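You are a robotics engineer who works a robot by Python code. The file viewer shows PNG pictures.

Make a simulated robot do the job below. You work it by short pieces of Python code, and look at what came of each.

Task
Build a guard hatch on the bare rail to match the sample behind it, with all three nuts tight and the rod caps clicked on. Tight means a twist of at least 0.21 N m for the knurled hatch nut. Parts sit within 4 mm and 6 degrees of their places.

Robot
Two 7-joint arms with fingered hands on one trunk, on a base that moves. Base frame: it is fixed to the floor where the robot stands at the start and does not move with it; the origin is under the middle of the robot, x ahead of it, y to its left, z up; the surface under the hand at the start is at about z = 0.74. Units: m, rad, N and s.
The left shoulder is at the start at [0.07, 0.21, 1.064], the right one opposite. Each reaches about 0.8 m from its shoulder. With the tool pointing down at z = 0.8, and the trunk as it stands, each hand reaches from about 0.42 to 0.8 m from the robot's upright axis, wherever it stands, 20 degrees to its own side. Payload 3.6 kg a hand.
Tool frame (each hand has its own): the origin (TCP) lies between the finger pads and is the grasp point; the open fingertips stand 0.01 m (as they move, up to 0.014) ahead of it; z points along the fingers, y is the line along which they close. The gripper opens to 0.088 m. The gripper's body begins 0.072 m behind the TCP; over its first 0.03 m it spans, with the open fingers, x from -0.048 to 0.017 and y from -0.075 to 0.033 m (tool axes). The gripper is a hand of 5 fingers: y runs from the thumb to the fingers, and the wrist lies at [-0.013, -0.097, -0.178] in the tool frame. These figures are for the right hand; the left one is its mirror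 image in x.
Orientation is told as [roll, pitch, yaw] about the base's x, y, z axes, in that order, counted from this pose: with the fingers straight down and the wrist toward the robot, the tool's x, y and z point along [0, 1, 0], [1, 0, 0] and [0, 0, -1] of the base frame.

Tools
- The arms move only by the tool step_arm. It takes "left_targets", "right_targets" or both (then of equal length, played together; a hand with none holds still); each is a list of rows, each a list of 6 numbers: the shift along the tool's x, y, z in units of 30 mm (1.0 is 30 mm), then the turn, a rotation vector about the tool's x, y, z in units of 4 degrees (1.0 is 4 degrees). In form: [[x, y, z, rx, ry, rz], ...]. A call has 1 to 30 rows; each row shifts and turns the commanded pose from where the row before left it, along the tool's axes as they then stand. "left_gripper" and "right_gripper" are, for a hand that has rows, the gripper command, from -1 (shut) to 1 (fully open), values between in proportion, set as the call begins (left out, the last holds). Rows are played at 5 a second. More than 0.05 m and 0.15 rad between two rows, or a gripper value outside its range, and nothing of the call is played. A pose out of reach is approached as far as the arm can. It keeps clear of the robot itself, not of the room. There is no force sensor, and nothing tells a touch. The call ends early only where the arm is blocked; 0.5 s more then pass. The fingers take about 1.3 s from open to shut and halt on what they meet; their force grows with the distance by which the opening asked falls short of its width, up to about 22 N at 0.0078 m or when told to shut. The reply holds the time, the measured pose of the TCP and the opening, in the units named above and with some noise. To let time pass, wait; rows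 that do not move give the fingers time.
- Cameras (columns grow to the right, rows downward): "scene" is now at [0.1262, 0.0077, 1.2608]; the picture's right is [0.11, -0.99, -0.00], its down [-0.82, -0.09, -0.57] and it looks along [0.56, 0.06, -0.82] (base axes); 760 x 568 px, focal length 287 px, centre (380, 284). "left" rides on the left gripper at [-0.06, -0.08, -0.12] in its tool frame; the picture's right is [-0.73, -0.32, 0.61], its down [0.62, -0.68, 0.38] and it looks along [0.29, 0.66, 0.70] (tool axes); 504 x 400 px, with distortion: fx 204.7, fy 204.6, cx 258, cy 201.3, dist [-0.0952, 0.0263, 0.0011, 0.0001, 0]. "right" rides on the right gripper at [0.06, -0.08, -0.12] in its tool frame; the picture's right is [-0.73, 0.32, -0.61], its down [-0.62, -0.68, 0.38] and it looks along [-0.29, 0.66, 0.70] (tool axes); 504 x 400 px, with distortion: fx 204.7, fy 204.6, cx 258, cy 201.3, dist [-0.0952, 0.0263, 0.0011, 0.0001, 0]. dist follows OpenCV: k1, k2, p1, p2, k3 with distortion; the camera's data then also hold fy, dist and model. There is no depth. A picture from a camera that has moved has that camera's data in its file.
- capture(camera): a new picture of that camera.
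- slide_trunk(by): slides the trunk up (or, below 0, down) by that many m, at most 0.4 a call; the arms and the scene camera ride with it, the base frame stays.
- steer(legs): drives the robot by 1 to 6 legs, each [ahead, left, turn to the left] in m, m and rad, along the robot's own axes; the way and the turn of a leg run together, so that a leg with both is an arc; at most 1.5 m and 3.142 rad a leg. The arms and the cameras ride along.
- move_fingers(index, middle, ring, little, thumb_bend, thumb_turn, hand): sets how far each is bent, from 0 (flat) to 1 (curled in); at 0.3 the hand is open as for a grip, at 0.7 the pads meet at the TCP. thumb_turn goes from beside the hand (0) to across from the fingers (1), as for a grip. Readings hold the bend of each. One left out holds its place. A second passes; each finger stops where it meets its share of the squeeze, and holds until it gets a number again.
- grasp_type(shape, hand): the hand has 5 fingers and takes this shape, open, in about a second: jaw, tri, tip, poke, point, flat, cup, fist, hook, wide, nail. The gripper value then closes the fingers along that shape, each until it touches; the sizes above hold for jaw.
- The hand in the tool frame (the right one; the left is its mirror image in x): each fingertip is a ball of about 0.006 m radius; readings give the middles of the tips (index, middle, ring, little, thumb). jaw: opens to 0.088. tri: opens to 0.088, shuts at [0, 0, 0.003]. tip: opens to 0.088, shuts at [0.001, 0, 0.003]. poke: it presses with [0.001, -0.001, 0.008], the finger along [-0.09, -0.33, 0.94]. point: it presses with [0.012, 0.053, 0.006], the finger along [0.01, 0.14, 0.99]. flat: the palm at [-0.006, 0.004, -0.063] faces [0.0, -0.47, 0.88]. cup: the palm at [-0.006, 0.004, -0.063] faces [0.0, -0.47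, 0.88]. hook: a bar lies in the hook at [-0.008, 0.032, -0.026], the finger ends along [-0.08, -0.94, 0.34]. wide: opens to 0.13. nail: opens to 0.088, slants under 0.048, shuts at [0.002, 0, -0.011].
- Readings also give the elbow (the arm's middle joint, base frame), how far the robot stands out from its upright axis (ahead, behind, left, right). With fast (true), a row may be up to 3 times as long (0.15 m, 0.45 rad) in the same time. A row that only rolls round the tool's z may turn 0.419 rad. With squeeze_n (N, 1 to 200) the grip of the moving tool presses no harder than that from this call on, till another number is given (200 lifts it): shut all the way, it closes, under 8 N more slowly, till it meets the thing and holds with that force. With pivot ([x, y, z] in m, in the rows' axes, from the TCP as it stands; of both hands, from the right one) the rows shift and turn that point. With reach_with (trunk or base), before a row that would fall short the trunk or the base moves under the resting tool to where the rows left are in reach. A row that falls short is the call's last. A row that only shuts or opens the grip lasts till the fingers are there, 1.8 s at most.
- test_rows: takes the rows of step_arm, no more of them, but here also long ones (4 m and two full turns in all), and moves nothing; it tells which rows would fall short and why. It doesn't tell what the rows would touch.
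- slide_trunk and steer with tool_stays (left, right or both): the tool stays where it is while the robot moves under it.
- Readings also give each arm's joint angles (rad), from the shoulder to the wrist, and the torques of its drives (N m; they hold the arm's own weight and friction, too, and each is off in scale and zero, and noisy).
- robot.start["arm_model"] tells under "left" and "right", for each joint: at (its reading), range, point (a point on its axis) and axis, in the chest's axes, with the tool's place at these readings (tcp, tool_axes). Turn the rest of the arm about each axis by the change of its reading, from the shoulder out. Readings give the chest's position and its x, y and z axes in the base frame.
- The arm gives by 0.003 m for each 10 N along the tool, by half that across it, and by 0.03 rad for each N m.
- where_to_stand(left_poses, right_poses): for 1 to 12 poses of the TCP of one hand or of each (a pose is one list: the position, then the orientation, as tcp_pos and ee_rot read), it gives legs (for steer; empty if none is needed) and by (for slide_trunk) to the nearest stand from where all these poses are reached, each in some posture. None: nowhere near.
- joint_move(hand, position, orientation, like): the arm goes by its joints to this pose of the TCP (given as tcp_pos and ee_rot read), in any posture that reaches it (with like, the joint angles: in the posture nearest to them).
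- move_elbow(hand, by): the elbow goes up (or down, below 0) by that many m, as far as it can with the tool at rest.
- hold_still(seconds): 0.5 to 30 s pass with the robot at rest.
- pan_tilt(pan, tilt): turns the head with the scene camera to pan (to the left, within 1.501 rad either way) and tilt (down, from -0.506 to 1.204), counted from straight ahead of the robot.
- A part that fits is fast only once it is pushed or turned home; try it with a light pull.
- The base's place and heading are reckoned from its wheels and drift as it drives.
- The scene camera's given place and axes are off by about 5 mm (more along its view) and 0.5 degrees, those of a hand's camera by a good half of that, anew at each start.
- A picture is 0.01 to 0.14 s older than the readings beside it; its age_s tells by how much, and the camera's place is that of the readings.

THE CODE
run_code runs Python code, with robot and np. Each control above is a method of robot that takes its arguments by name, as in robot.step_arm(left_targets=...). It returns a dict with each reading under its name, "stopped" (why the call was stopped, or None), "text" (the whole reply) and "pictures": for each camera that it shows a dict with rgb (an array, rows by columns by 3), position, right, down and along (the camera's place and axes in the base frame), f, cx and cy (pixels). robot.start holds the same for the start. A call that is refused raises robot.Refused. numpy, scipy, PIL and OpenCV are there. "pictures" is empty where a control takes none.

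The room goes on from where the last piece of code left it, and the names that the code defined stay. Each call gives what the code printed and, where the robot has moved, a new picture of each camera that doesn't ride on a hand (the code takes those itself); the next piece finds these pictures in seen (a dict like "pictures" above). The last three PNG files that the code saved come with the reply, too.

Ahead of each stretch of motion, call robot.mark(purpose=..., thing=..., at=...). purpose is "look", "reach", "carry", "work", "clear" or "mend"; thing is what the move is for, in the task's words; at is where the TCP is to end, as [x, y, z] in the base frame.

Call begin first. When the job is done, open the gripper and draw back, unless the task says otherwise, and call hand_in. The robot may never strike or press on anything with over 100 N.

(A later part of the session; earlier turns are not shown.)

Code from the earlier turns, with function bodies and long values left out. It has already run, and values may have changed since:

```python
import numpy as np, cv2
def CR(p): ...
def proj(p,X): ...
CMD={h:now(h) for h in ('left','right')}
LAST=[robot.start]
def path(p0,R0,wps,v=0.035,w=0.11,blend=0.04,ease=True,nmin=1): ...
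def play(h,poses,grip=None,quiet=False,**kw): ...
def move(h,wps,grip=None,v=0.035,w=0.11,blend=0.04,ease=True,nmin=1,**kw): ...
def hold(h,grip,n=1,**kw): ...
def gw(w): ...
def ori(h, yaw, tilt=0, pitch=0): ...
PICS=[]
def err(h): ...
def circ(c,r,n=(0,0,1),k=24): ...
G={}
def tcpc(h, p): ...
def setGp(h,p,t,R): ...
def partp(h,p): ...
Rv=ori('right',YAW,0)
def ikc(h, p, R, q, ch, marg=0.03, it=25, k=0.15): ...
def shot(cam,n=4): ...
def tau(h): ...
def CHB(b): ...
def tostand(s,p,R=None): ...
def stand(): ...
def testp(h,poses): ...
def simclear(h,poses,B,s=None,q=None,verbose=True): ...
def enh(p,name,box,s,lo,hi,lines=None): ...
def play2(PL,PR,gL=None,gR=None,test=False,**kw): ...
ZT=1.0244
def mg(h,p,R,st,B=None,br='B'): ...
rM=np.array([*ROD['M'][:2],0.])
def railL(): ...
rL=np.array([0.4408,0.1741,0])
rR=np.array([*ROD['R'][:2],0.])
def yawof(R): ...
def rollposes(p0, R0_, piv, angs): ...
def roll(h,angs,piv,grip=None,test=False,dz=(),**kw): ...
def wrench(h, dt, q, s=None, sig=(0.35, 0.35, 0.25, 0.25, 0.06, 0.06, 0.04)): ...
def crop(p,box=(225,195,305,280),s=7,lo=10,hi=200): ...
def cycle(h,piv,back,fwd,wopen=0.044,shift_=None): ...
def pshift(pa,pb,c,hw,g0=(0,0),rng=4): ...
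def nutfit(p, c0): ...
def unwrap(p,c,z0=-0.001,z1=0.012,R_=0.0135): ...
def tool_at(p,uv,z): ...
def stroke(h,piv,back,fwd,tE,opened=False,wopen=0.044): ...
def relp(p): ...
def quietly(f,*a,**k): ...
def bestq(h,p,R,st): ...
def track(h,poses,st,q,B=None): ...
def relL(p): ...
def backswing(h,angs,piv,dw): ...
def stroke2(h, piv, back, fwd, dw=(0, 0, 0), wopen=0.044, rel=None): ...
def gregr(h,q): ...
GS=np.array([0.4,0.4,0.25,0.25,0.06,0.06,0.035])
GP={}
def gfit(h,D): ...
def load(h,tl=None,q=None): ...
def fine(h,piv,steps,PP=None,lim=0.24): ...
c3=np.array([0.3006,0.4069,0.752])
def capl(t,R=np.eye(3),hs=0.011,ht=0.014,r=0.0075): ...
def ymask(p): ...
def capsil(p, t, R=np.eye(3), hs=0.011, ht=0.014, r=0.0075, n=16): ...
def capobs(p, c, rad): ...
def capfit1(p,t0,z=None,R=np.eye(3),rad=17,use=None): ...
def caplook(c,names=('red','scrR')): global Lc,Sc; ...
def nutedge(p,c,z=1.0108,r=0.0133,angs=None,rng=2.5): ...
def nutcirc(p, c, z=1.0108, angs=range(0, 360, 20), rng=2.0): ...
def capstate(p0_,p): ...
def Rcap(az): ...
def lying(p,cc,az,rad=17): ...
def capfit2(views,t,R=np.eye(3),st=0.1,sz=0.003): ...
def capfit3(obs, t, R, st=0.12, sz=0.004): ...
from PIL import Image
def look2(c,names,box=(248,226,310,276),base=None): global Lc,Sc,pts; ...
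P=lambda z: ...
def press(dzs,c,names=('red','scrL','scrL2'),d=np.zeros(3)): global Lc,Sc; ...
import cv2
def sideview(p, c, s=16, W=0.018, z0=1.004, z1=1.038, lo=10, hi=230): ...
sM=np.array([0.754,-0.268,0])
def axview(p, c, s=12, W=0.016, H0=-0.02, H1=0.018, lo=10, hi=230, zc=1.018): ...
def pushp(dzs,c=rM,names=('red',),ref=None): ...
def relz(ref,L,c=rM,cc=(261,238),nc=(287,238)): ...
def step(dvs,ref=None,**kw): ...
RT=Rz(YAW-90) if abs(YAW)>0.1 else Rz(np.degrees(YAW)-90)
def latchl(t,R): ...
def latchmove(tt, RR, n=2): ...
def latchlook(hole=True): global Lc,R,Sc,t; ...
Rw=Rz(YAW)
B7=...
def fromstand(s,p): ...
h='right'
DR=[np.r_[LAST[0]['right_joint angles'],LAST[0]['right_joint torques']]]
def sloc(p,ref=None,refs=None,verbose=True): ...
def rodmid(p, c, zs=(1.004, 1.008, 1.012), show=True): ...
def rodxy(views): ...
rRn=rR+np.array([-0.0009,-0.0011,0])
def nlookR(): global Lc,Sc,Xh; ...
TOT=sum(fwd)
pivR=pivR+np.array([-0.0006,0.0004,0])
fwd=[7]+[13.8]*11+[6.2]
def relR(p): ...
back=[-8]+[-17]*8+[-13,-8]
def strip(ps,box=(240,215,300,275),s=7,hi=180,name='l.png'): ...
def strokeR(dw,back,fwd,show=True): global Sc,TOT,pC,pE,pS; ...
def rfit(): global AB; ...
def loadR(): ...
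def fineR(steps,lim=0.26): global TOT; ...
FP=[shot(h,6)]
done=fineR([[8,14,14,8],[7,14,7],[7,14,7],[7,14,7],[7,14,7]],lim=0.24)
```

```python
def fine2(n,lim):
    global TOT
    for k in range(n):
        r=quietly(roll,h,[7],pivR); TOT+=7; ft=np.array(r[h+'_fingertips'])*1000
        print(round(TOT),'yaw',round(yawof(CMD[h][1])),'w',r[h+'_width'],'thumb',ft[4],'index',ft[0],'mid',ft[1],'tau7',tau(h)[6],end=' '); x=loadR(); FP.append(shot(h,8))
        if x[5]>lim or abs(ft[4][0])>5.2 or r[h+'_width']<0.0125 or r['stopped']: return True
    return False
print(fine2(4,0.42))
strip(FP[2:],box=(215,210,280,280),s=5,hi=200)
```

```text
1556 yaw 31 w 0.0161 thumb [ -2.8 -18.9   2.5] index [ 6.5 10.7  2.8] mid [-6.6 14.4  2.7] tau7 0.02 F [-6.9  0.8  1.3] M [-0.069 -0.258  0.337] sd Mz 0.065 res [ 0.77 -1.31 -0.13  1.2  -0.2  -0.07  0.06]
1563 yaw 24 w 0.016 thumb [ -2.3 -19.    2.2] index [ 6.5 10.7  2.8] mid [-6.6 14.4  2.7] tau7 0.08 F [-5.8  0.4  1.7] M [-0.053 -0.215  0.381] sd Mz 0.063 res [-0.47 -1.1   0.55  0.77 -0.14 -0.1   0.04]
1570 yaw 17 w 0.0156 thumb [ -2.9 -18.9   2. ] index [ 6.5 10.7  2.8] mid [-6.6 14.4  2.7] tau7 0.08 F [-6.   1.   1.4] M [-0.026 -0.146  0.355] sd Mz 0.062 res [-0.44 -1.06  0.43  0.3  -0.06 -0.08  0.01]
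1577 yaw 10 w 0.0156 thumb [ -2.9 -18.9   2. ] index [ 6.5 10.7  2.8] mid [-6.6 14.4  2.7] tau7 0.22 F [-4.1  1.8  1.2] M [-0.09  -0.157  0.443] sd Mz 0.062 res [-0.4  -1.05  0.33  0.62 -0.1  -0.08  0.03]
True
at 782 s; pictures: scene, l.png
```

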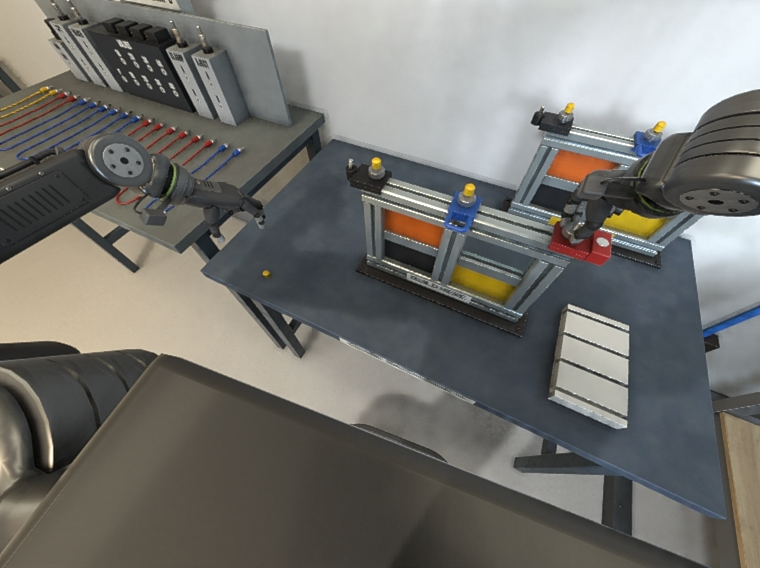

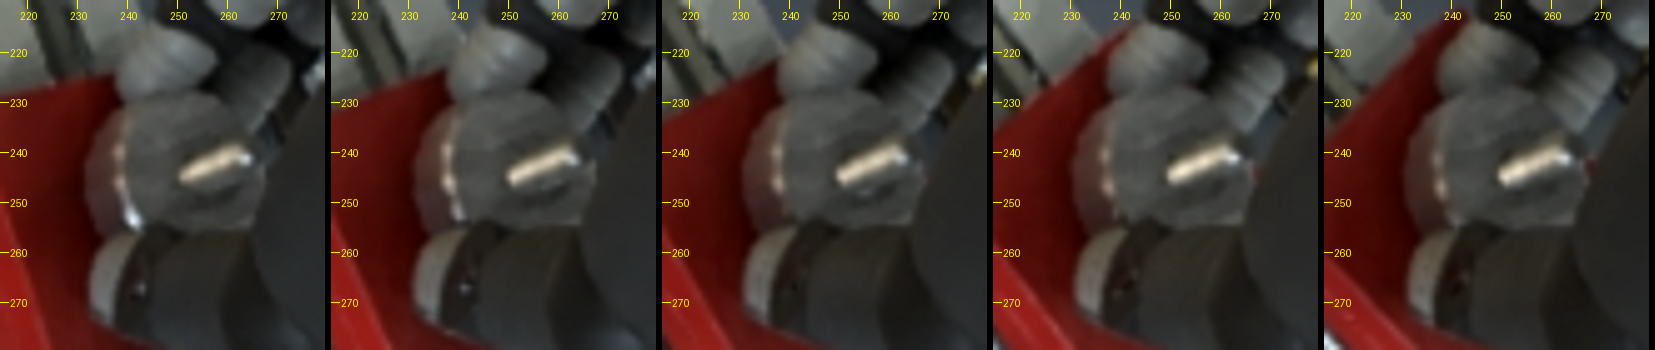

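```python
tlA=tau(h).copy()
fine2(1,0.6); tlB=tau(h).copy(); ql=LAST[0][h+'_joint angles']
robot.mark(purpose='clear',thing='right nut',at=[0.428,-0.146,1.06])
r=hold(h,gw(0.040),2); tf1=tau(h).copy()
x=wrench(h,tlB-tf1,ql); print(tlA,tlB,tf1)
pE=shot(h,10); strip([FP[-2],FP[-1],pE],box=(215,210,280,280),s=8,hi=200)
Sc=sloc(shot('scene',12),verbose=False); enh(Sc,'s.png',(540,205,620,275),10,15,230,lines=latchl(rRn+[0,0,0.998],RT))
```

```text
1584 yaw 3 w 0.0121 thumb [12.1  5.3 -6. ] index [5.3 6.7 2.3] mid [-7.8  9.8  2.3] tau7 -0.38 F [-13.9 -15.6  -3. ] M [ 0.155 -0.099  0.281] sd Mz 0.062 res [ 0.24 -1.89  0.07 -1.28  0.14 -0.03 -0.04]
right t=784.5 stop: None p [ 0.4293 -0.1446  1.0098] err mm [ 1.6 -0.5  1.2] rot err deg [-0.17  0.14  0.02] w 0.0408 bend [0.51, 0.52, 0.95, 0.96, 0.51, 1.0]
    q [2.255, 0.761, -2.131, 2.164, 1.276, -1.129, 1.48] tau [14.86, -4.28, 7.98, -1.43, -0.56, 0.12, 0.02] elbow [0.232, -0.4186, 1.2631] chest z 1.1242
F [-14.8 -16.1  -3.8] M [ 0.146 -0.01   0.272] sd Mz 0.062 res [ 0.34 -0.82 -0.07 -1.08  0.13  0.01 -0.04]
[14.56 -2.96  6.94 -2.21 -1.05 -1.06  0.22] [14.71 -1.94  4.4   0.23  1.55 -3.07 -0.38] [14.86 -4.28  7.98 -1.43 -0.56  0.12  0.02]
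at 785 s; pictures: scene, l.png, s.png
```

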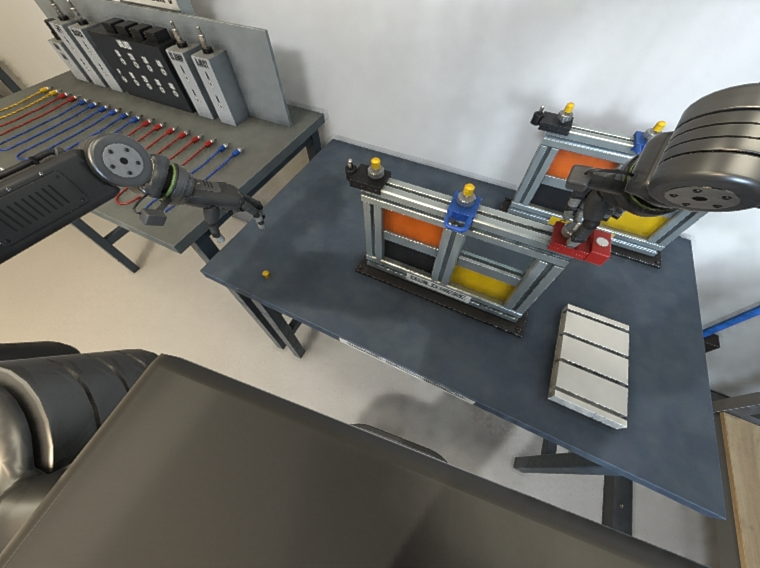

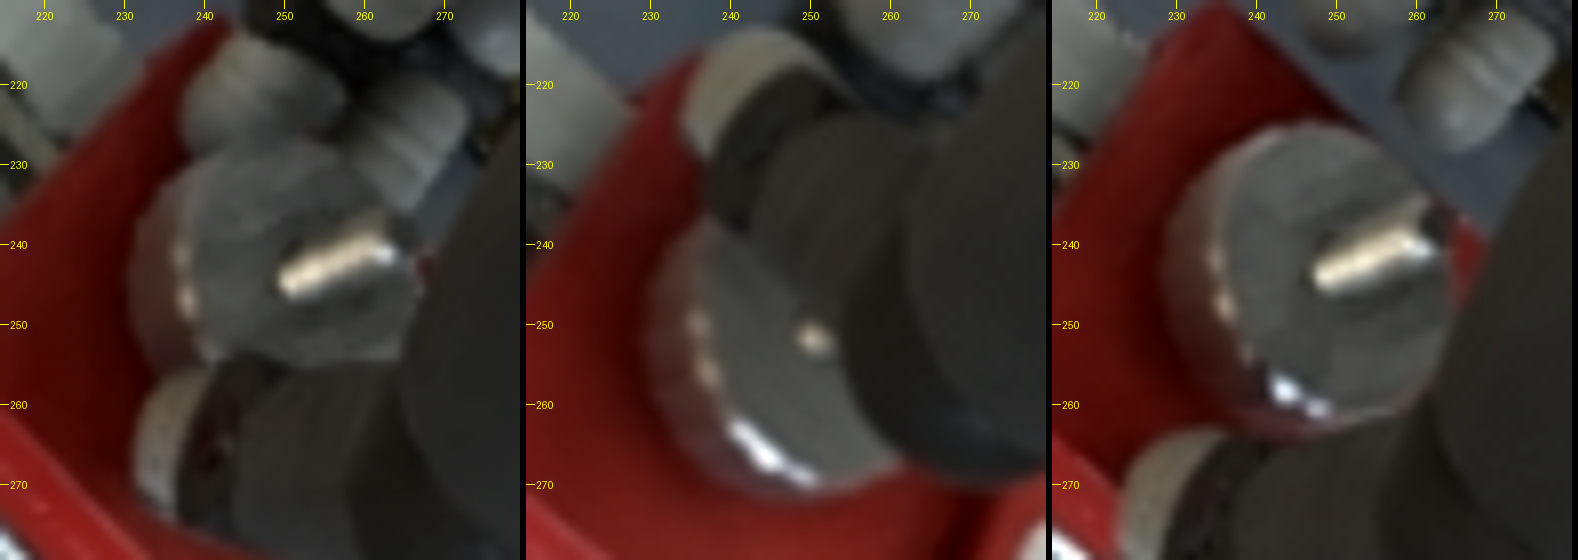

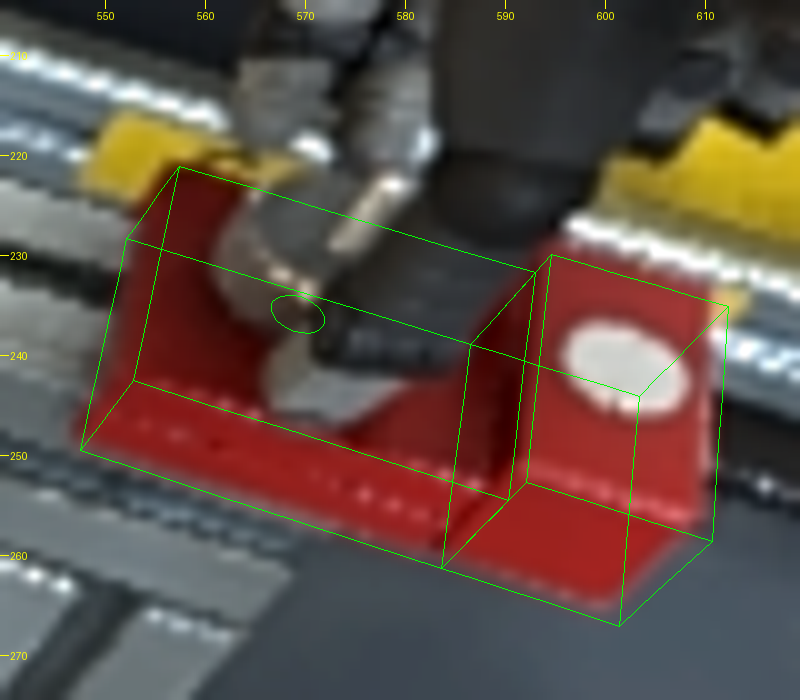

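```python
qF=np.array(LAST[0][h+'_joint angles'])
# posture one step before the last
pA,RA=rollposes(*CMD[h],pivR,[-7])[-1]; a,b=tostand(stand(),pA,RA); p_,R_=tostand(stand(),*CMD[h]); ch=CHB((0,0,stand()[3]))
q0,_=ikc(h,p_,R_,qF,ch); qA,_=ikc(h,a,b,qF,ch); qA=qF+(qA-q0); print(np.round(qA,3))
gm=lambda q:(gregr('left',q)[:,:28]@GP['left'][:28])*AB[:,0]
x=wrench(h,tlA-tf1-(gm(qA)-gm(qF)),qA); print(loadR())
Lc=pE
Image.fromarray(Lc['rgb'].astype(np.uint8)).resize((1008,800)).save('f.png')
```

```text
[ 2.251  0.801 -2.131  2.165  1.285 -1.058  1.339]
F [-5.   1.1  0.4] M [-0.109 -0.071  0.439] sd Mz 0.062 res [-0.32 -0.04  0.18  0.79 -0.11 -0.04  0.03]
F [0.9 0.5 0.8] M [ 0.008 -0.089  0.007] sd Mz 0.062 res [-0.11 -1.06  0.14 -0.19  0.01 -0.04 -0.01]
[ 0.8849  0.525   0.7989  0.0084 -0.089   0.0073]
at 785 s; pictures: f.png
```

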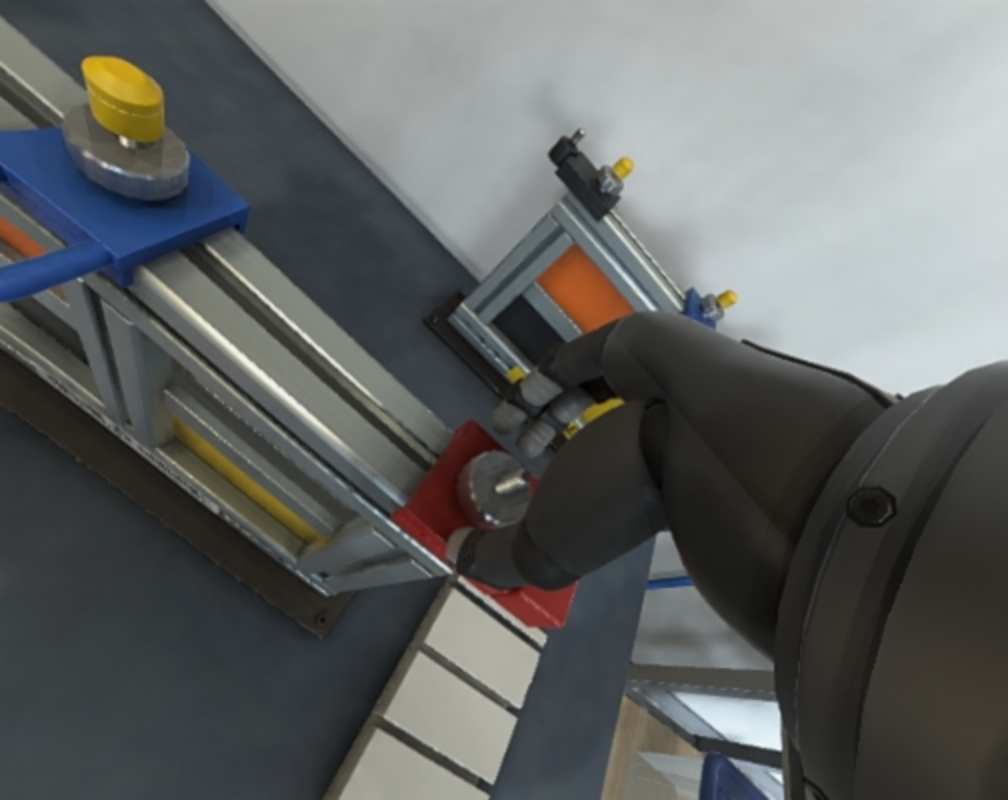

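```python
import copy
from matplotlib.path import Path as MPath
```

```text
Traceback (most recent call last):
  File "code393", line 2, in <module>
    from matplotlib.path import Path as MPath
ModuleNotFoundError: No module named 'matplotlib'
at 785 s; pictures: none, as the robot has not moved
```

```python
ptn,Rtn=tcpc(h,Lc)
camT=Rtn.T@(np.array(Lc['position'])-ptn); camR=Rtn.T@CR(Lc)
def vproj(p,R,X):
    # where X would show in the right camera for tool pose (p,R)
    return proj(Lc,ptn+Rtn@(R.T@(np.array(X)-p)))[0]
poly=np.array([(235,205),(255,178),(300,148),(340,146),(380,160),(450,188),(504,170),(504,400),(380,400),(320,300),(215,300)],np.float32)
st=stand(); qr=np.array(LAST[0]['right_joint angles']); res=[]
for x_ in (0.28,0.31,0.34,0.37):
  for y_ in (-0.25,-0.28,-0.31):
    for z_ in (0.93,0.96,0.99):
      for yw in (10,25,40,55,70,85):
        for pit in (0,15,30):
            p=np.array([x_,y_,z_]); R=ori(h,yw,0,pit); cp=p+R@camT; ok=True; sc=[]
            for c in (rR,rM,rL):
                X=c+[0,0,1.02]; v=X-cp
                if v@(R@camR)[:,2]<0.45*np.linalg.norm(v): ok=False;break
                uv=vproj(p,R,X)
                if not(25<uv[0]<480 and 25<uv[1]<375) or cv2.pointPolygonTest(poly,(float(uv[0]),float(uv[1])),True)>-12: ok=False;break
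                sc.append(np.linalg.norm(vproj(p,R,X+[0,0,0.001])-uv))
            el=np.degrees(np.arctan2(cp[2]-1.02,np.linalg.norm((rR-cp)[:2])))
            if ok and el<22: res.append((round(sc[1],2),np.round(sc,2).tolist(),(x_,y_,z_),yw,pit,round(el),np.round(cp,2).tolist()))
res.sort(key=lambda r:-r[0]); print(len(res))
for r_ in res[:25]: print(r_,mg(h,np.array(r_[2]),ori(h,r_[3],0,r_[4]),st,B7))
```

```text
96
(np.float64(0.84), [1.2, 0.84, 0.66], (0.34, -0.25, 0.93), 70, 0, 7, [0.26, -0.3, 1.05]) 0.30/37
(np.float64(0.82), [1.28, 0.82, 0.61], (0.37, -0.25, 0.93), 85, 0, 8, [0.31, -0.32, 1.05]) 0.45/19
(np.float64(0.8), [1.12, 0.8, 0.63], (0.31, -0.25, 0.93), 70, 0, 7, [0.23, -0.3, 1.05]) 0.20/60
(np.float64(0.78), [1.16, 0.78, 0.58], (0.37, -0.28, 0.93), 85, 0, 7, [0.31, -0.35, 1.05]) 0.40/48
(np.float64(0.76), [1.04, 0.76, 0.61], (0.31, -0.28, 0.93), 70, 0, 6, [0.23, -0.33, 1.05]) 0.24/80
(np.float64(0.75), [1.11, 0.75, 0.57], (0.34, -0.28, 0.93), 85, 0, 7, [0.28, -0.35, 1.05]) 0.38/59
(np.float64(0.73), [0.97, 0.73, 0.59], (0.31, -0.31, 0.93), 70, 0, 6, [0.23, -0.36, 1.05]) 0.29/103
(np.float64(0.73), [1.06, 0.73, 0.56], (0.37, -0.31, 0.93), 85, 0, 6, [0.31, -0.38, 1.05]) 0.34/78
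(np.float64(0.72), [0.98, 0.72, 0.58], (0.28, -0.28, 0.93), 70, 0, 6, [0.2, -0.33, 1.05]) 0.14/102
(np.float64(0.71), [0.95, 0.71, 0.58], (0.34, -0.28, 0.96), 70, 0, 13, [0.26, -0.33, 1.08]) 0.35/67
(np.float64(0.71), [1.02, 0.71, 0.54], (0.34, -0.31, 0.93), 85, 0, 6, [0.28, -0.38, 1.05]) 0.32/86
(np.float64(0.7), [0.98, 0.7, 0.55], (0.34, -0.25, 0.93), 55, 15, 1, [0.23, -0.3, 1.03]) 0.18/60
(np.float64(0.7), [0.97, 0.7, 0.55], (0.37, -0.25, 0.96), 55, 15, 9, [0.26, -0.3, 1.06]) 0.27/50
(np.float64(0.69), [0.92, 0.69, 0.56], (0.28, -0.31, 0.93), 70, 0, 5, [0.2, -0.36, 1.05]) 0.20/122
(np.float64(0.69), [0.98, 0.69, 0.53], (0.31, -0.31, 0.93), 85, 0, 6, [0.25, -0.38, 1.05]) 0.27/100
(np.float64(0.69), [0.92, 0.69, 0.56], (0.37, -0.25, 0.96), 40, 30, 1, [0.24, -0.29, 1.02]) 0.11/66
(np.float64(0.68), [0.9, 0.68, 0.56], (0.34, -0.31, 0.96), 70, 0, 12, [0.26, -0.36, 1.08]) 0.32/93
(np.float64(0.68), [1.04, 0.68, 0.5], (0.37, -0.25, 0.93), 70, 15, 1, [0.28, -0.33, 1.03]) 0.43/42
(np.float64(0.67), [0.92, 0.67, 0.53], (0.34, -0.28, 0.93), 55, 15, 1, [0.23, -0.33, 1.03]) 0.24/85
(np.float64(0.67), [0.87, 0.67, 0.54], (0.37, -0.25, 0.99), 40, 30, 8, [0.24, -0.29, 1.05]) 0.09/76
(np.float64(0.67), [0.87, 0.67, 0.54], (0.37, -0.28, 0.96), 40, 30, 1, [0.24, -0.32, 1.02]) 0.17/92
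(np.float64(0.67), [0.91, 0.67, 0.53], (0.37, -0.28, 0.96), 55, 15, 8, [0.26, -0.33, 1.06]) 0.33/77
(np.float64(0.67), [0.87, 0.67, 0.55], (0.37, -0.28, 0.99), 70, 0, 21, [0.29, -0.33, 1.11]) 0.37/71
(np.float64(0.66), [0.9, 0.66, 0.52], (0.31, -0.25, 0.93), 55, 15, 1, [0.2, -0.3, 1.03]) 0.08/81
(np.float64(0.66), [0.86, 0.66, 0.54], (0.34, -0.25, 0.93), 40, 30, -6, [0.21, -0.29, 0.99]) 0.05/82
at 785 s; pictures: none, as the robot has not moved
```

```python
B8=B7+[('nutR',rR,Rw,(-0.014,-0.014,0.99),(0.014,0.014,1.013))]; B8n=[b for b in B8 if b[0]!='table']
p0,R0=CMD['right']; Rp=ori('right',70); pk=np.array([0.32,-0.275,0.93])
psR=path(p0,R0,[(p0+[0,0,0.045],R0),(np.array([0.36,-0.235,1.05]),ori('right',35)),(np.array([0.325,-0.27,0.99]),ori('right',60)),(pk,Rp)],v=0.035,w=0.12,blend=0.02)
print(len(psR),testp('right',psR)); q=simclear('right',psR,B8); print(np.round([p for p,_ in psR],3))
Lw2=shot('left',10); t3=capfit1(Lw2,np.array([c3[0],c3[1],0.741]),rad=11); print(t3)
Rc=ori('left',-58); e=err('left')[0]; print(e)
g3=np.array([t3[0],t3[1],0.7512])-Rc@np.array([-0.0005,-0.0012,0])
psL=path(*CMD['left'],[(g3-e+[0,0,0.08],Rc),(g3-e+[0,0,0.028],Rc)],v=0.035,w=0.12,nmin=len(psR))
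print(len(psL),testp('left',psL+[(g3,Rc)])); q=simclear('left',psL+[(g3,Rc)],B8n)
pl=rRn+[0,0,1.041]
for yl in (-58,-70,-45):
    Rl_=ori('left',yl); ps2=path(g3,Rc,[(g3+[0,0,0.06],Rc),(np.array([0.32,0.30,0.98]),Rc),(np.array([0.345,0.08,1.075]),ori('left',(yl-58)/2)),(pl+[-0.02,0.03,0.033],Rl_),(pl,Rl_),(pl-[0,0,0.015],Rl_)],v=0.035,w=0.11)
    qq,M_,E_,C_=track('left',ps2,stand(),q,B8n); print(yl,len(ps2),np.round(M_.min(),2),np.round(M_[-1],2),np.round(E_.max()*1000,1),np.round(C_*1000),np.round(qq,2))
```

```text
13 every row is in reach
[(0, 0.29, 42, 'palm/rodR'), (0, 0.28, 68, 'palm/rodR'), (0, 0.32, 74, 'palm/rodR'), (0, 0.27, 82, 'palm/rodR'), (0, 0.24, 89, 'palm/latch'), (0, 0.22, 94, 'palm/latch'), (0, 0.21, 95, 'palm/latch'), (0, 0.2, 88, 'palm/latch'), (0, 0.21, 83, 'palm/latch'), (0, 0.22, 81, 'palm/latch'), (0, 0.23, 74, 'palm/latch'), (0, 0.25, 70, 'palm/latch'), (0, 0.27, 70, 'palm/latch')] 
 q [ 1.93  1.56 -2.    2.25  1.87 -0.95 -0.58]
[[ 0.428 -0.144  1.026]
 [ 0.424 -0.149  1.051]
 [ 0.411 -0.166  1.053]
 [ 0.397 -0.185  1.052]
 [ 0.383 -0.204  1.051]
 [ 0.369 -0.223  1.05 ]
 [ 0.357 -0.238  1.044]
 [ 0.347 -0.248  1.028]
 [ 0.338 -0.257  1.012]
 [ 0.329 -0.266  0.996]
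 [ 0.323 -0.272  0.969]
 [ 0.321 -0.274  0.942]
 [ 0.32  -0.275  0.93 ]]
res [-0.   0.1  0.7  0.3  0.1 -0.3  0.1  0.2  0.2  0.4  0.3  0.1 -0.  -0.2  0.6  0.2]
[0.3017 0.4067 0.741 ]
[-0.0051  0.0018  0.0014]
13 every row is in reach
[(0, 0.48, 169, 'palm/hinge'), (0, 0.5, 169, 'palm/hinge'), (0, 0.51, 169, 'palm/hinge'), (0, 0.52, 170, 'palm/hinge'), (0, 0.52, 171, 'palm/hinge'), (0, 0.52, 173, 'palm/hinge'), (0, 0.52, 174, 'palm/hinge'), (0, 0.52, 177, 'palm/hinge'), (0, 0.53, 181, 'palm/hinge'), (0, 0.56, 186, 'palm/hinge'), (0, 0.6, 193, 'palm/hinge'), (0, 0.57, 199, 'palm/hinge'), (0, 0.57, 201, 'palm/hinge'), (0, 0.49, 210, 'palm/postL')] 
 q [ 1.31  1.45 -1.93  1.56  2.37 -0.73 -1.53]
-58 24 0.28 0.55 0.0 [210. 192. 169. 145. 124. 107.  92.  80.  71.  69.  74.  80.  86. 100. 115. 103.  93.  89.  92. 105.  96.  75.  54.  42.] [ 1.95  0.15 -1.79  1.54  1.75 -0.81  0.34]
-70 24 0.28 0.55 0.0 [210. 192. 169. 145. 124. 107.  92.  80.  71.  68.  73.  80.  86. 100. 114. 102.  92.  89.  93. 106.  95.  74.  54.  43.] [ 1.9   0.15 -1.75  1.47  1.92 -0.84 -0.02]
-45 24 0.29 0.52 0.0 [210. 192. 169. 145. 124. 107.  92.  80.  72.  69.  74.  80.  87. 100. 116. 104.  94.  89.  92. 104.  97.  75.  54.  42.] [ 2.01  0.12 -1.84  1.6   1.6  -0.83  0.72]
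at 785 s; pictures: scene
```

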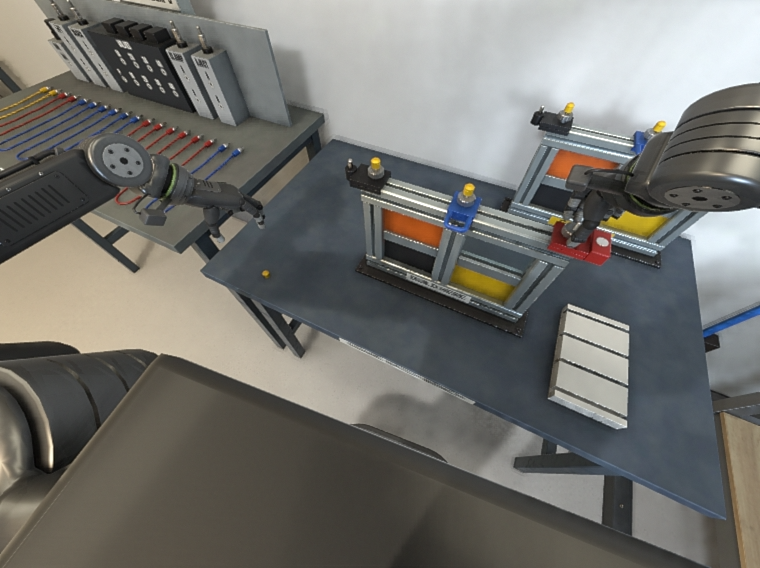

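```python
robot.mark(purpose='reach',thing='third rod cap',at=[0.302,0.407,0.751])
r=robot.grasp_type(shape='tip',hand='left'); LAST[0]=r
print(play2(psL,psR,test=True))
r=play2(psL,psR,gL=gw(0.030))
h='left'
Lc=shot('left',10); t3=capfit1(Lc,t3,rad=17); pt,Rt=tcpc(h,Lc); print(t3,np.round(Rt.T@(t3-pt)*1000,1),LAST[0]['left_fingertips'])
q=proj(Lc,t3)[0]; enh(Lc,'l.png',(q[0]-40,q[1]-40,q[0]+40,q[1]+30),9,10,200,lines=capl(t3,np.eye(3)))
RV0=shot('right',30); Image.fromarray(RV0['rgb'].astype(np.uint8)).resize((1008,800)).save('f.png')
ims=[sideview(RV0,c,s=9,W=0.022,z0=0.985,z1=1.045,lo=0,hi=240) for c in (rL,rM,rRn)]+[sideview(PICS[35],sM,s=9,W=0.022,z0=0.985,z1=1.045,lo=0,hi=255)]
Image.fromarray(np.concatenate(ims,1)).save('m.png')
```

```text
(13, 'every row is in reach')
left t=788.8 stop: None p [0.2998 0.4043 0.7794] err mm [-8.   0.1  1.6] rot err deg [-0.08  0.16  0.14] w 0.0304 bend [0.56, 0.93, 0.95, 0.96, 0.57, 1.0]
    q [1.813, 1.496, -2.367, 1.637, 2.327, -0.764, -1.445] tau [6.14, -2.45, 5.5, -0.73, 0.33, 0.03, 0.11] elbow [0.0109, 0.4838, 1.1115] chest z 1.1204
right t=788.8 stop: None p [ 0.321  -0.2734  0.9316] err mm [1.  1.6 1.6] rot err deg [ 0.19  0.11 -0.11] w 0.0407 bend [0.51, 0.52, 0.95, 0.96, 0.52, 1.0]
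    q [2.136, 1.571, -2.183, 2.253, 1.88, -0.969, -0.578] tau [7.86, -6.48, 8.59, 0.13, 0.48, 0.51, 0.02] elbow [0.0772, -0.5434, 1.1195] chest z 1.1204
res [-0.  -0.1 -0.1 -0.3 -0.2  0.4  0.4 -0.2 -0.2  0.   0.  -0.1 -0.1 -0.   0.2  0.1]
[0.2979 0.4059 0.741 ] [-0.7 -2.4 38.4] [[0.0006, 0.0216, 0.003], [0.0082, -0.0025, -0.0395], [0.0207, -0.0056, -0.0462], [0.0299, -0.007, -0.0518], [0.0004, -0.0222, 0.0036]]
at 789 s; pictures: scene, l.png, f.png, m.png
```

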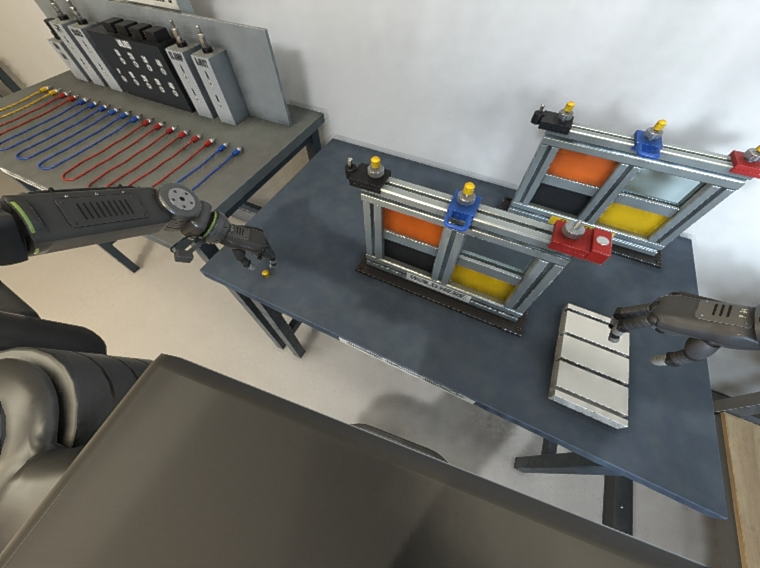

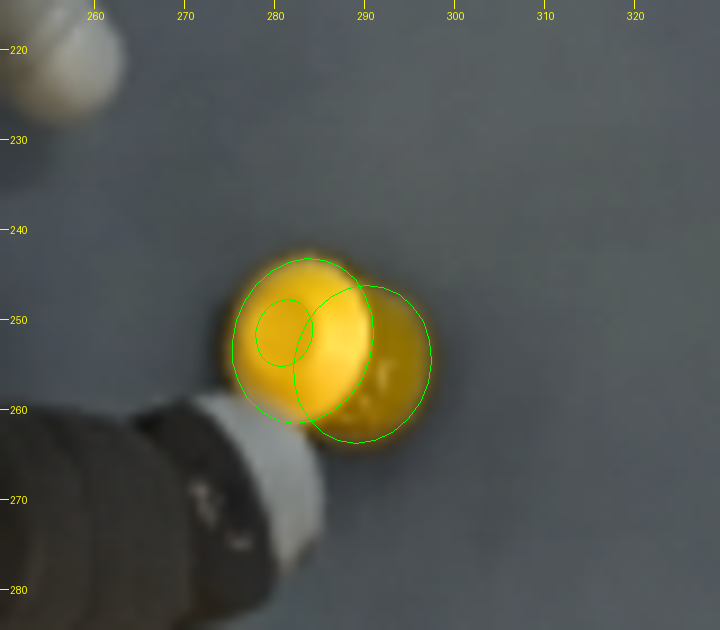

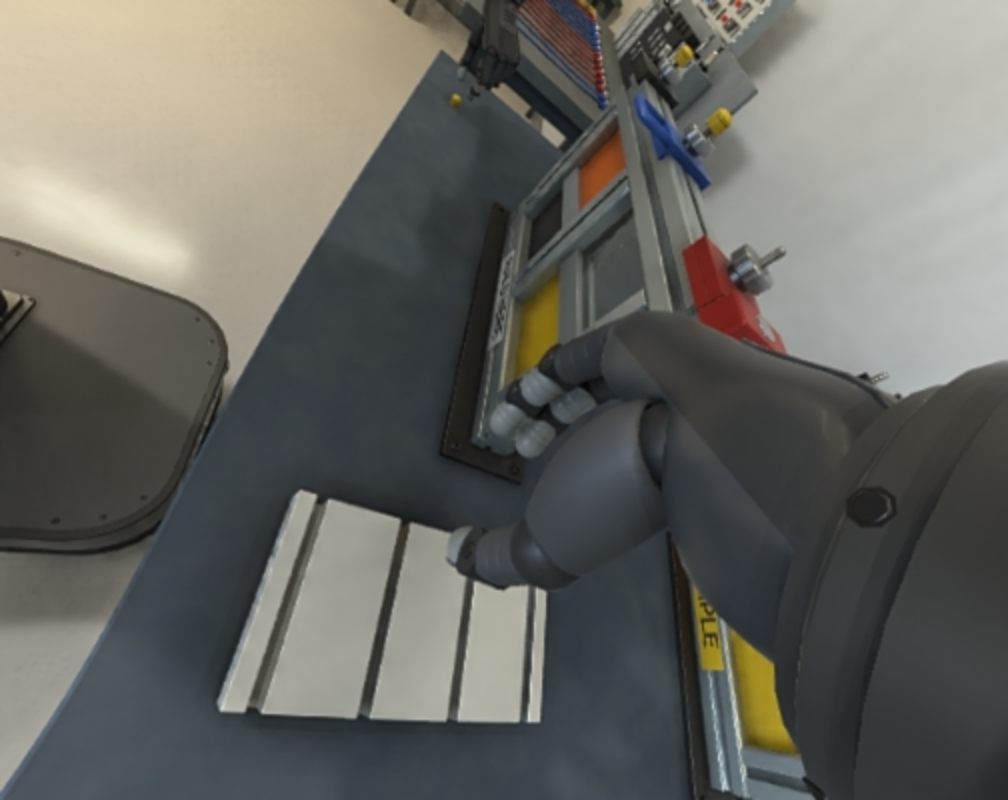

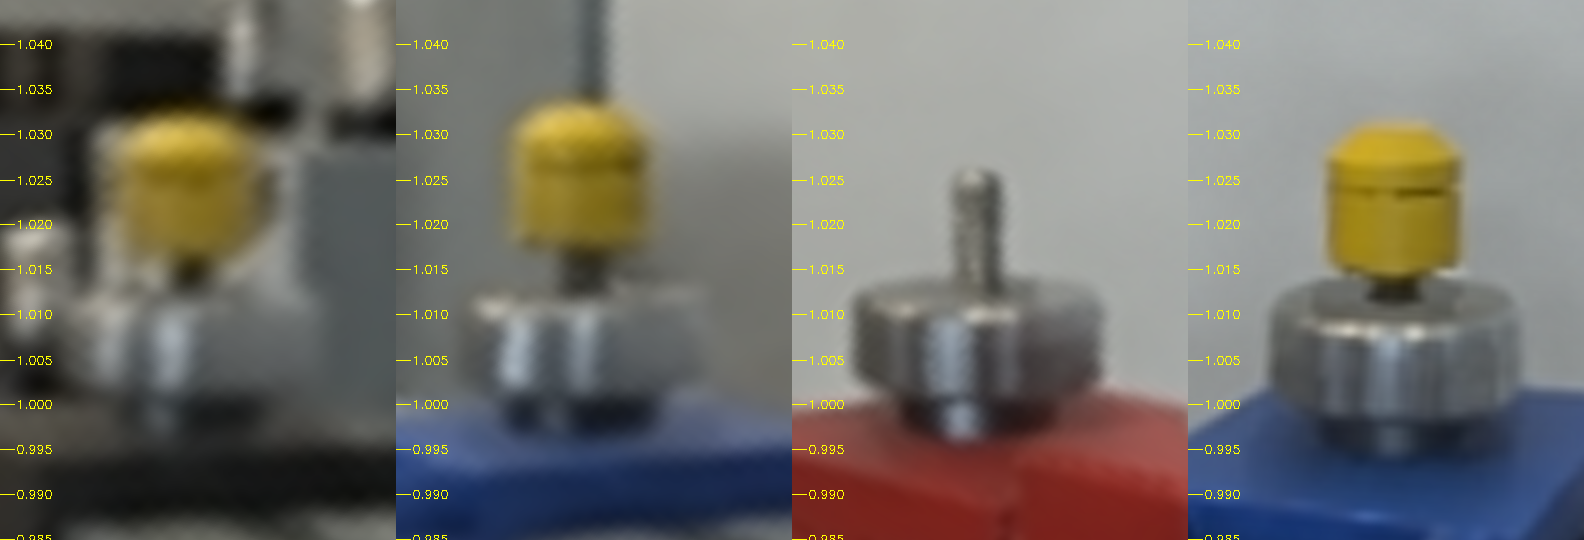

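```python
p0,R0=CMD[h]; d=Rt@np.array([-0.0004,-0.0012,0])+[0,0,0.7510-pt[2]]
r=move(h,[(p0+d*[1,1,0.5],R0),(p0+d,R0)],v=0.012,blend=0.006)
Lc=shot(h,8); t3=capfit1(Lc,t3,rad=17,use=[0,1,2,9,10,11,12,13,14,15]); pt,Rt=tcpc(h,Lc); print(t3,pt,np.round(Rt.T@(t3-pt)*1000,1))
q=proj(Lc,t3)[0]; enh(Lc,'l.png',(q[0]-40,q[1]-40,q[0]+40,q[1]+30),10,10,200,lines=capl(t3,np.eye(3)))
```

```text
left t=790.0 stop: None p [0.2999 0.4067 0.7492] err mm [-7.   1.7 -0.2] rot err deg [-0.06  0.15  0.33] w 0.0304 bend [0.56, 0.93, 0.95, 0.96, 0.57, 1.0]
    q [1.689, 1.443, -2.34, 1.585, 2.435, -0.702, -1.557] tau [6.33, -1.47, 5.24, -1.05, 0.39, 0.01, 0.03] elbow [0.0226, 0.4856, 1.1068] chest z 1.1183
res [-0.2  0.1  0.1  0.1  0.2 -0.1 -0.2  0.1  0.3  0. ]
[0.2979 0.4075 0.741 ] [0.2999 0.4067 0.7492] [-1.2 -1.8  8.2]
at 790 s; pictures: scene, l.png
```

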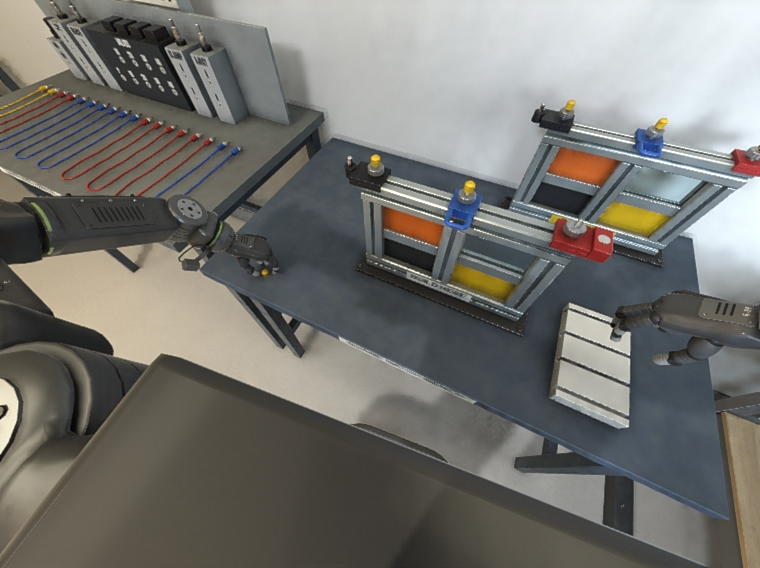

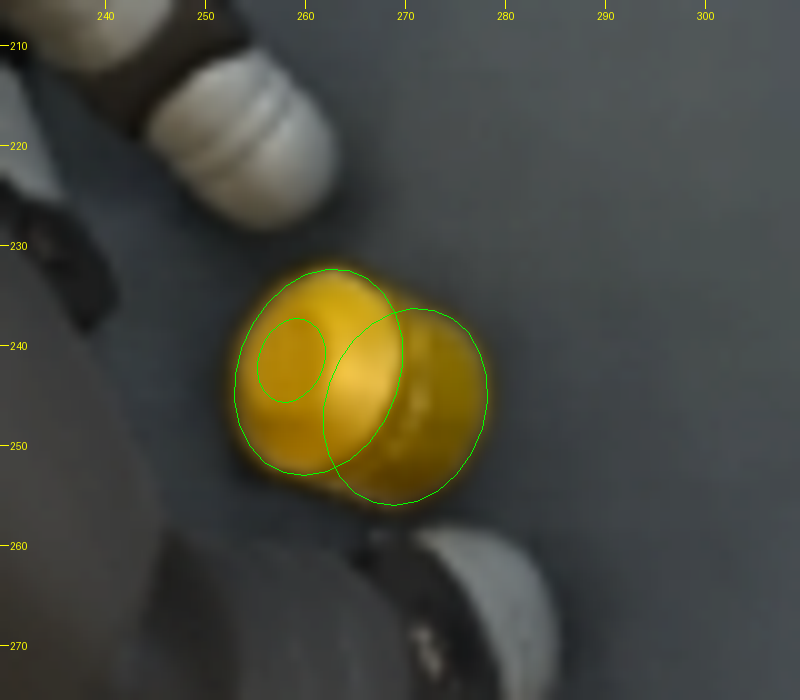

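```python
load('left')
p0,R0=CMD[h]
r=play(h,[(p0+[0,0,0.0005],R0)],grip=-1,squeeze_n=5); print(LAST[0]['left_fingertips'])
if LAST[0]['left_width']>0.016: r=hold(h,-1,n=1); print(LAST[0]['left_fingertips'])
Lc=shot(h,10); pt,Rt=tcpc(h,Lc)
q=proj(Lc,t3)[0]; enh(Lc,'l.png',(240,215,295,275),14,10,200,lines=capl(t3,np.eye(3)))
```

```text
F [0.5 0.7 0.7] M [-0.028 -0.02   0.062] sd Mz 0.059 res [-0.49 -0.15  0.14 -0.29  0.04 -0.01 -0.01]
left t=791.9 stop: None p [0.3001 0.4066 0.7492] err mm [-6.8  1.6 -0.7] rot err deg [-0.03  0.11  0.31] w 0.0132 bend [0.65, 0.97, 0.99, 1.0, 0.65, 1.0]
    q [1.689, 1.443, -2.339, 1.585, 2.435, -0.702, -1.557] tau [6.83, -1.2, 5.06, -1.03, 0.35, -0.04, 0.09] elbow [0.0226, 0.4856, 1.1068] chest z 1.1184
[[-0.0001, 0.0118, 0.0029], [0.0073, -0.0029, -0.0443], [0.0211, -0.0061, -0.0512], [0.0301, -0.0066, -0.056], [0.0001, -0.0112, 0.0027]]
at 792 s; pictures: scene, l.png
```

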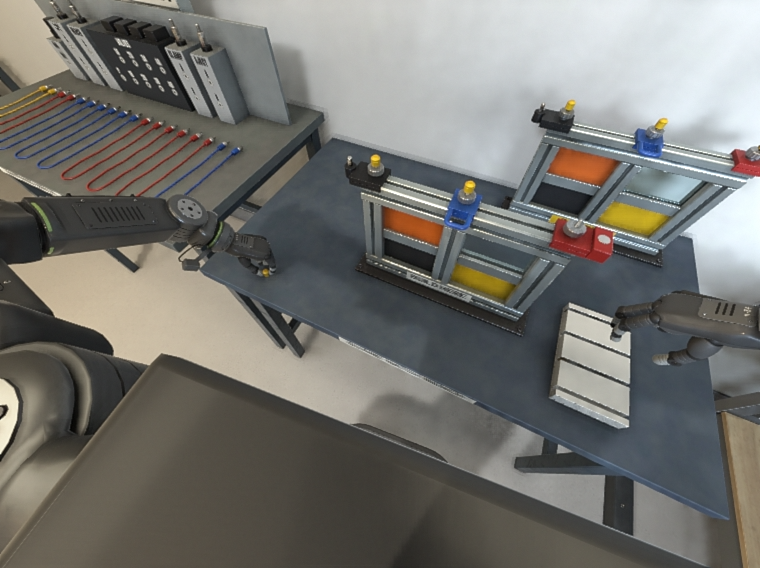

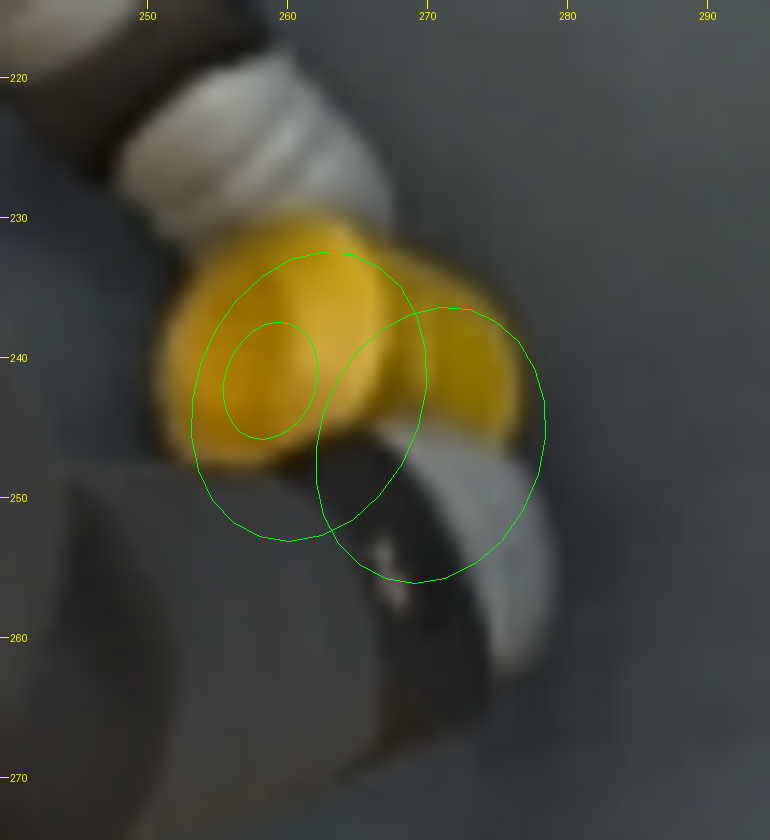

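```python
tg=pt+Rt@np.array([0.0,0.0003,0.0092])
tc,Rcp=capfit2([(Lc,proj(Lc,tg+[0,0,0.007])[0],17,[0,8,9,10,11,12,13,14,15],1.0)],tg,st=0.03,sz=0.0015); print(np.round(Rt.T@(tc-pt)*1000,1))
setGp(h,Lc,tc,np.eye(3)); Lg3=Lc
robot.mark(purpose='carry',thing='third rod cap to the right rod',at=[0.427,-0.146,1.042])
p0,R0=CMD[h]; Rl_=ori(h,-58)
pl=rRn+[0,0,1.0335]-Rl_@G[h][0]-np.array([-0.005,0.0015,0.0]); print(pl)
ps2=path(p0,R0,[(p0+[0,0,0.06],R0),(np.array([0.325,0.30,0.98]),R0),(np.array([0.35,0.08,1.08]),Rl_),(pl+[-0.015,0.025,0.033],Rl_),(pl,Rl_)],v=0.035,w=0.11)
txt=testp(h,ps2); print(len(ps2),txt); print(np.round([p for p,_ in ps2],3)[8:])
if txt.startswith('every'):
    r=play(h,ps2); print(LAST[0]['left_fingertips'])
    def capviews(c,hi=230):
        global Lc,Sc,Rv
        Lc=shot('left',12); Sc=sloc(shot('scene',12),verbose=False); Rv=shot('right',16)
        t,R=partp('left',Lc); print('by grip',np.round((t-c)*1000,1))
        ln=capl(t,R)+[circ(c+[0,0,ZT],0.003),circ(c+[0,0,1.0115],0.003),circ(c+[0,0,1.0115],0.013)]
        enh(Lc,'l.png',(245,222,310,276),14,10,hi,lines=ln)
        Image.fromarray(np.concatenate([sideview(p,c,s=11,W=0.024,z0=1.0,z1=1.06,lo=0,hi=240) for p in (Rv,Sc)],1)).save('m.png'); return t,R
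    t,R=capviews(rRn)
```

```text
cap [0.3011 0.4035 0.7411] axis [0.009 0.004 1.   ] res [-1.4  1.3 -0.5 -1.1 -0.8 -0.3  1.3  1.1 -0.1  0.3 -0.1  0.1]
[-0.8  3.2  8.1]
[ 0.4303 -0.1447  1.0416]
23 every row is in reach
[[ 0.329  0.267  0.995]
 [ 0.332  0.235  1.01 ]
 [ 0.336  0.203  1.024]
 [ 0.34   0.172  1.038]
 [ 0.343  0.14   1.053]
 [ 0.347  0.108  1.067]
 [ 0.353  0.076  1.076]
 [ 0.362  0.043  1.079]
 [ 0.373  0.01   1.078]
 [ 0.384 -0.023  1.077]
 [ 0.395 -0.057  1.076]
 [ 0.406 -0.09   1.075]
 [ 0.417 -0.121  1.069]
 [ 0.426 -0.138  1.051]
 [ 0.43  -0.145  1.042]]
left t=797.1 stop: None p [ 0.4249 -0.1449  1.041 ] err mm [-5.3 -0.2 -0.6] rot err deg [0.13 0.13 0.18] w 0.0132 bend [0.65, 0.99, 1.0, 1.0, 0.65, 1.0]
    q [1.995, 0.154, -1.765, 1.541, 1.798, -0.848, 0.33] tau [12.9, 1.35, 5.75, -3.13, -0.11, 0.5, 0.03] elbow [0.2653, 0.221, 1.2375] chest z 1.118
[[-0.0001, 0.0118, 0.0029], [0.0065, -0.0028, -0.0481], [0.0212, -0.005, -0.0529], [0.0302, -0.0057, -0.0581], [-0.0001, -0.0104, 0.0021]]
part [ 0.4259 -0.148   1.0329] [ 0.17  0.01 -0.14]
by grip [  -0.3   -1.7 1032.9]
at 797 s; pictures: scene, l.png, m.png
```

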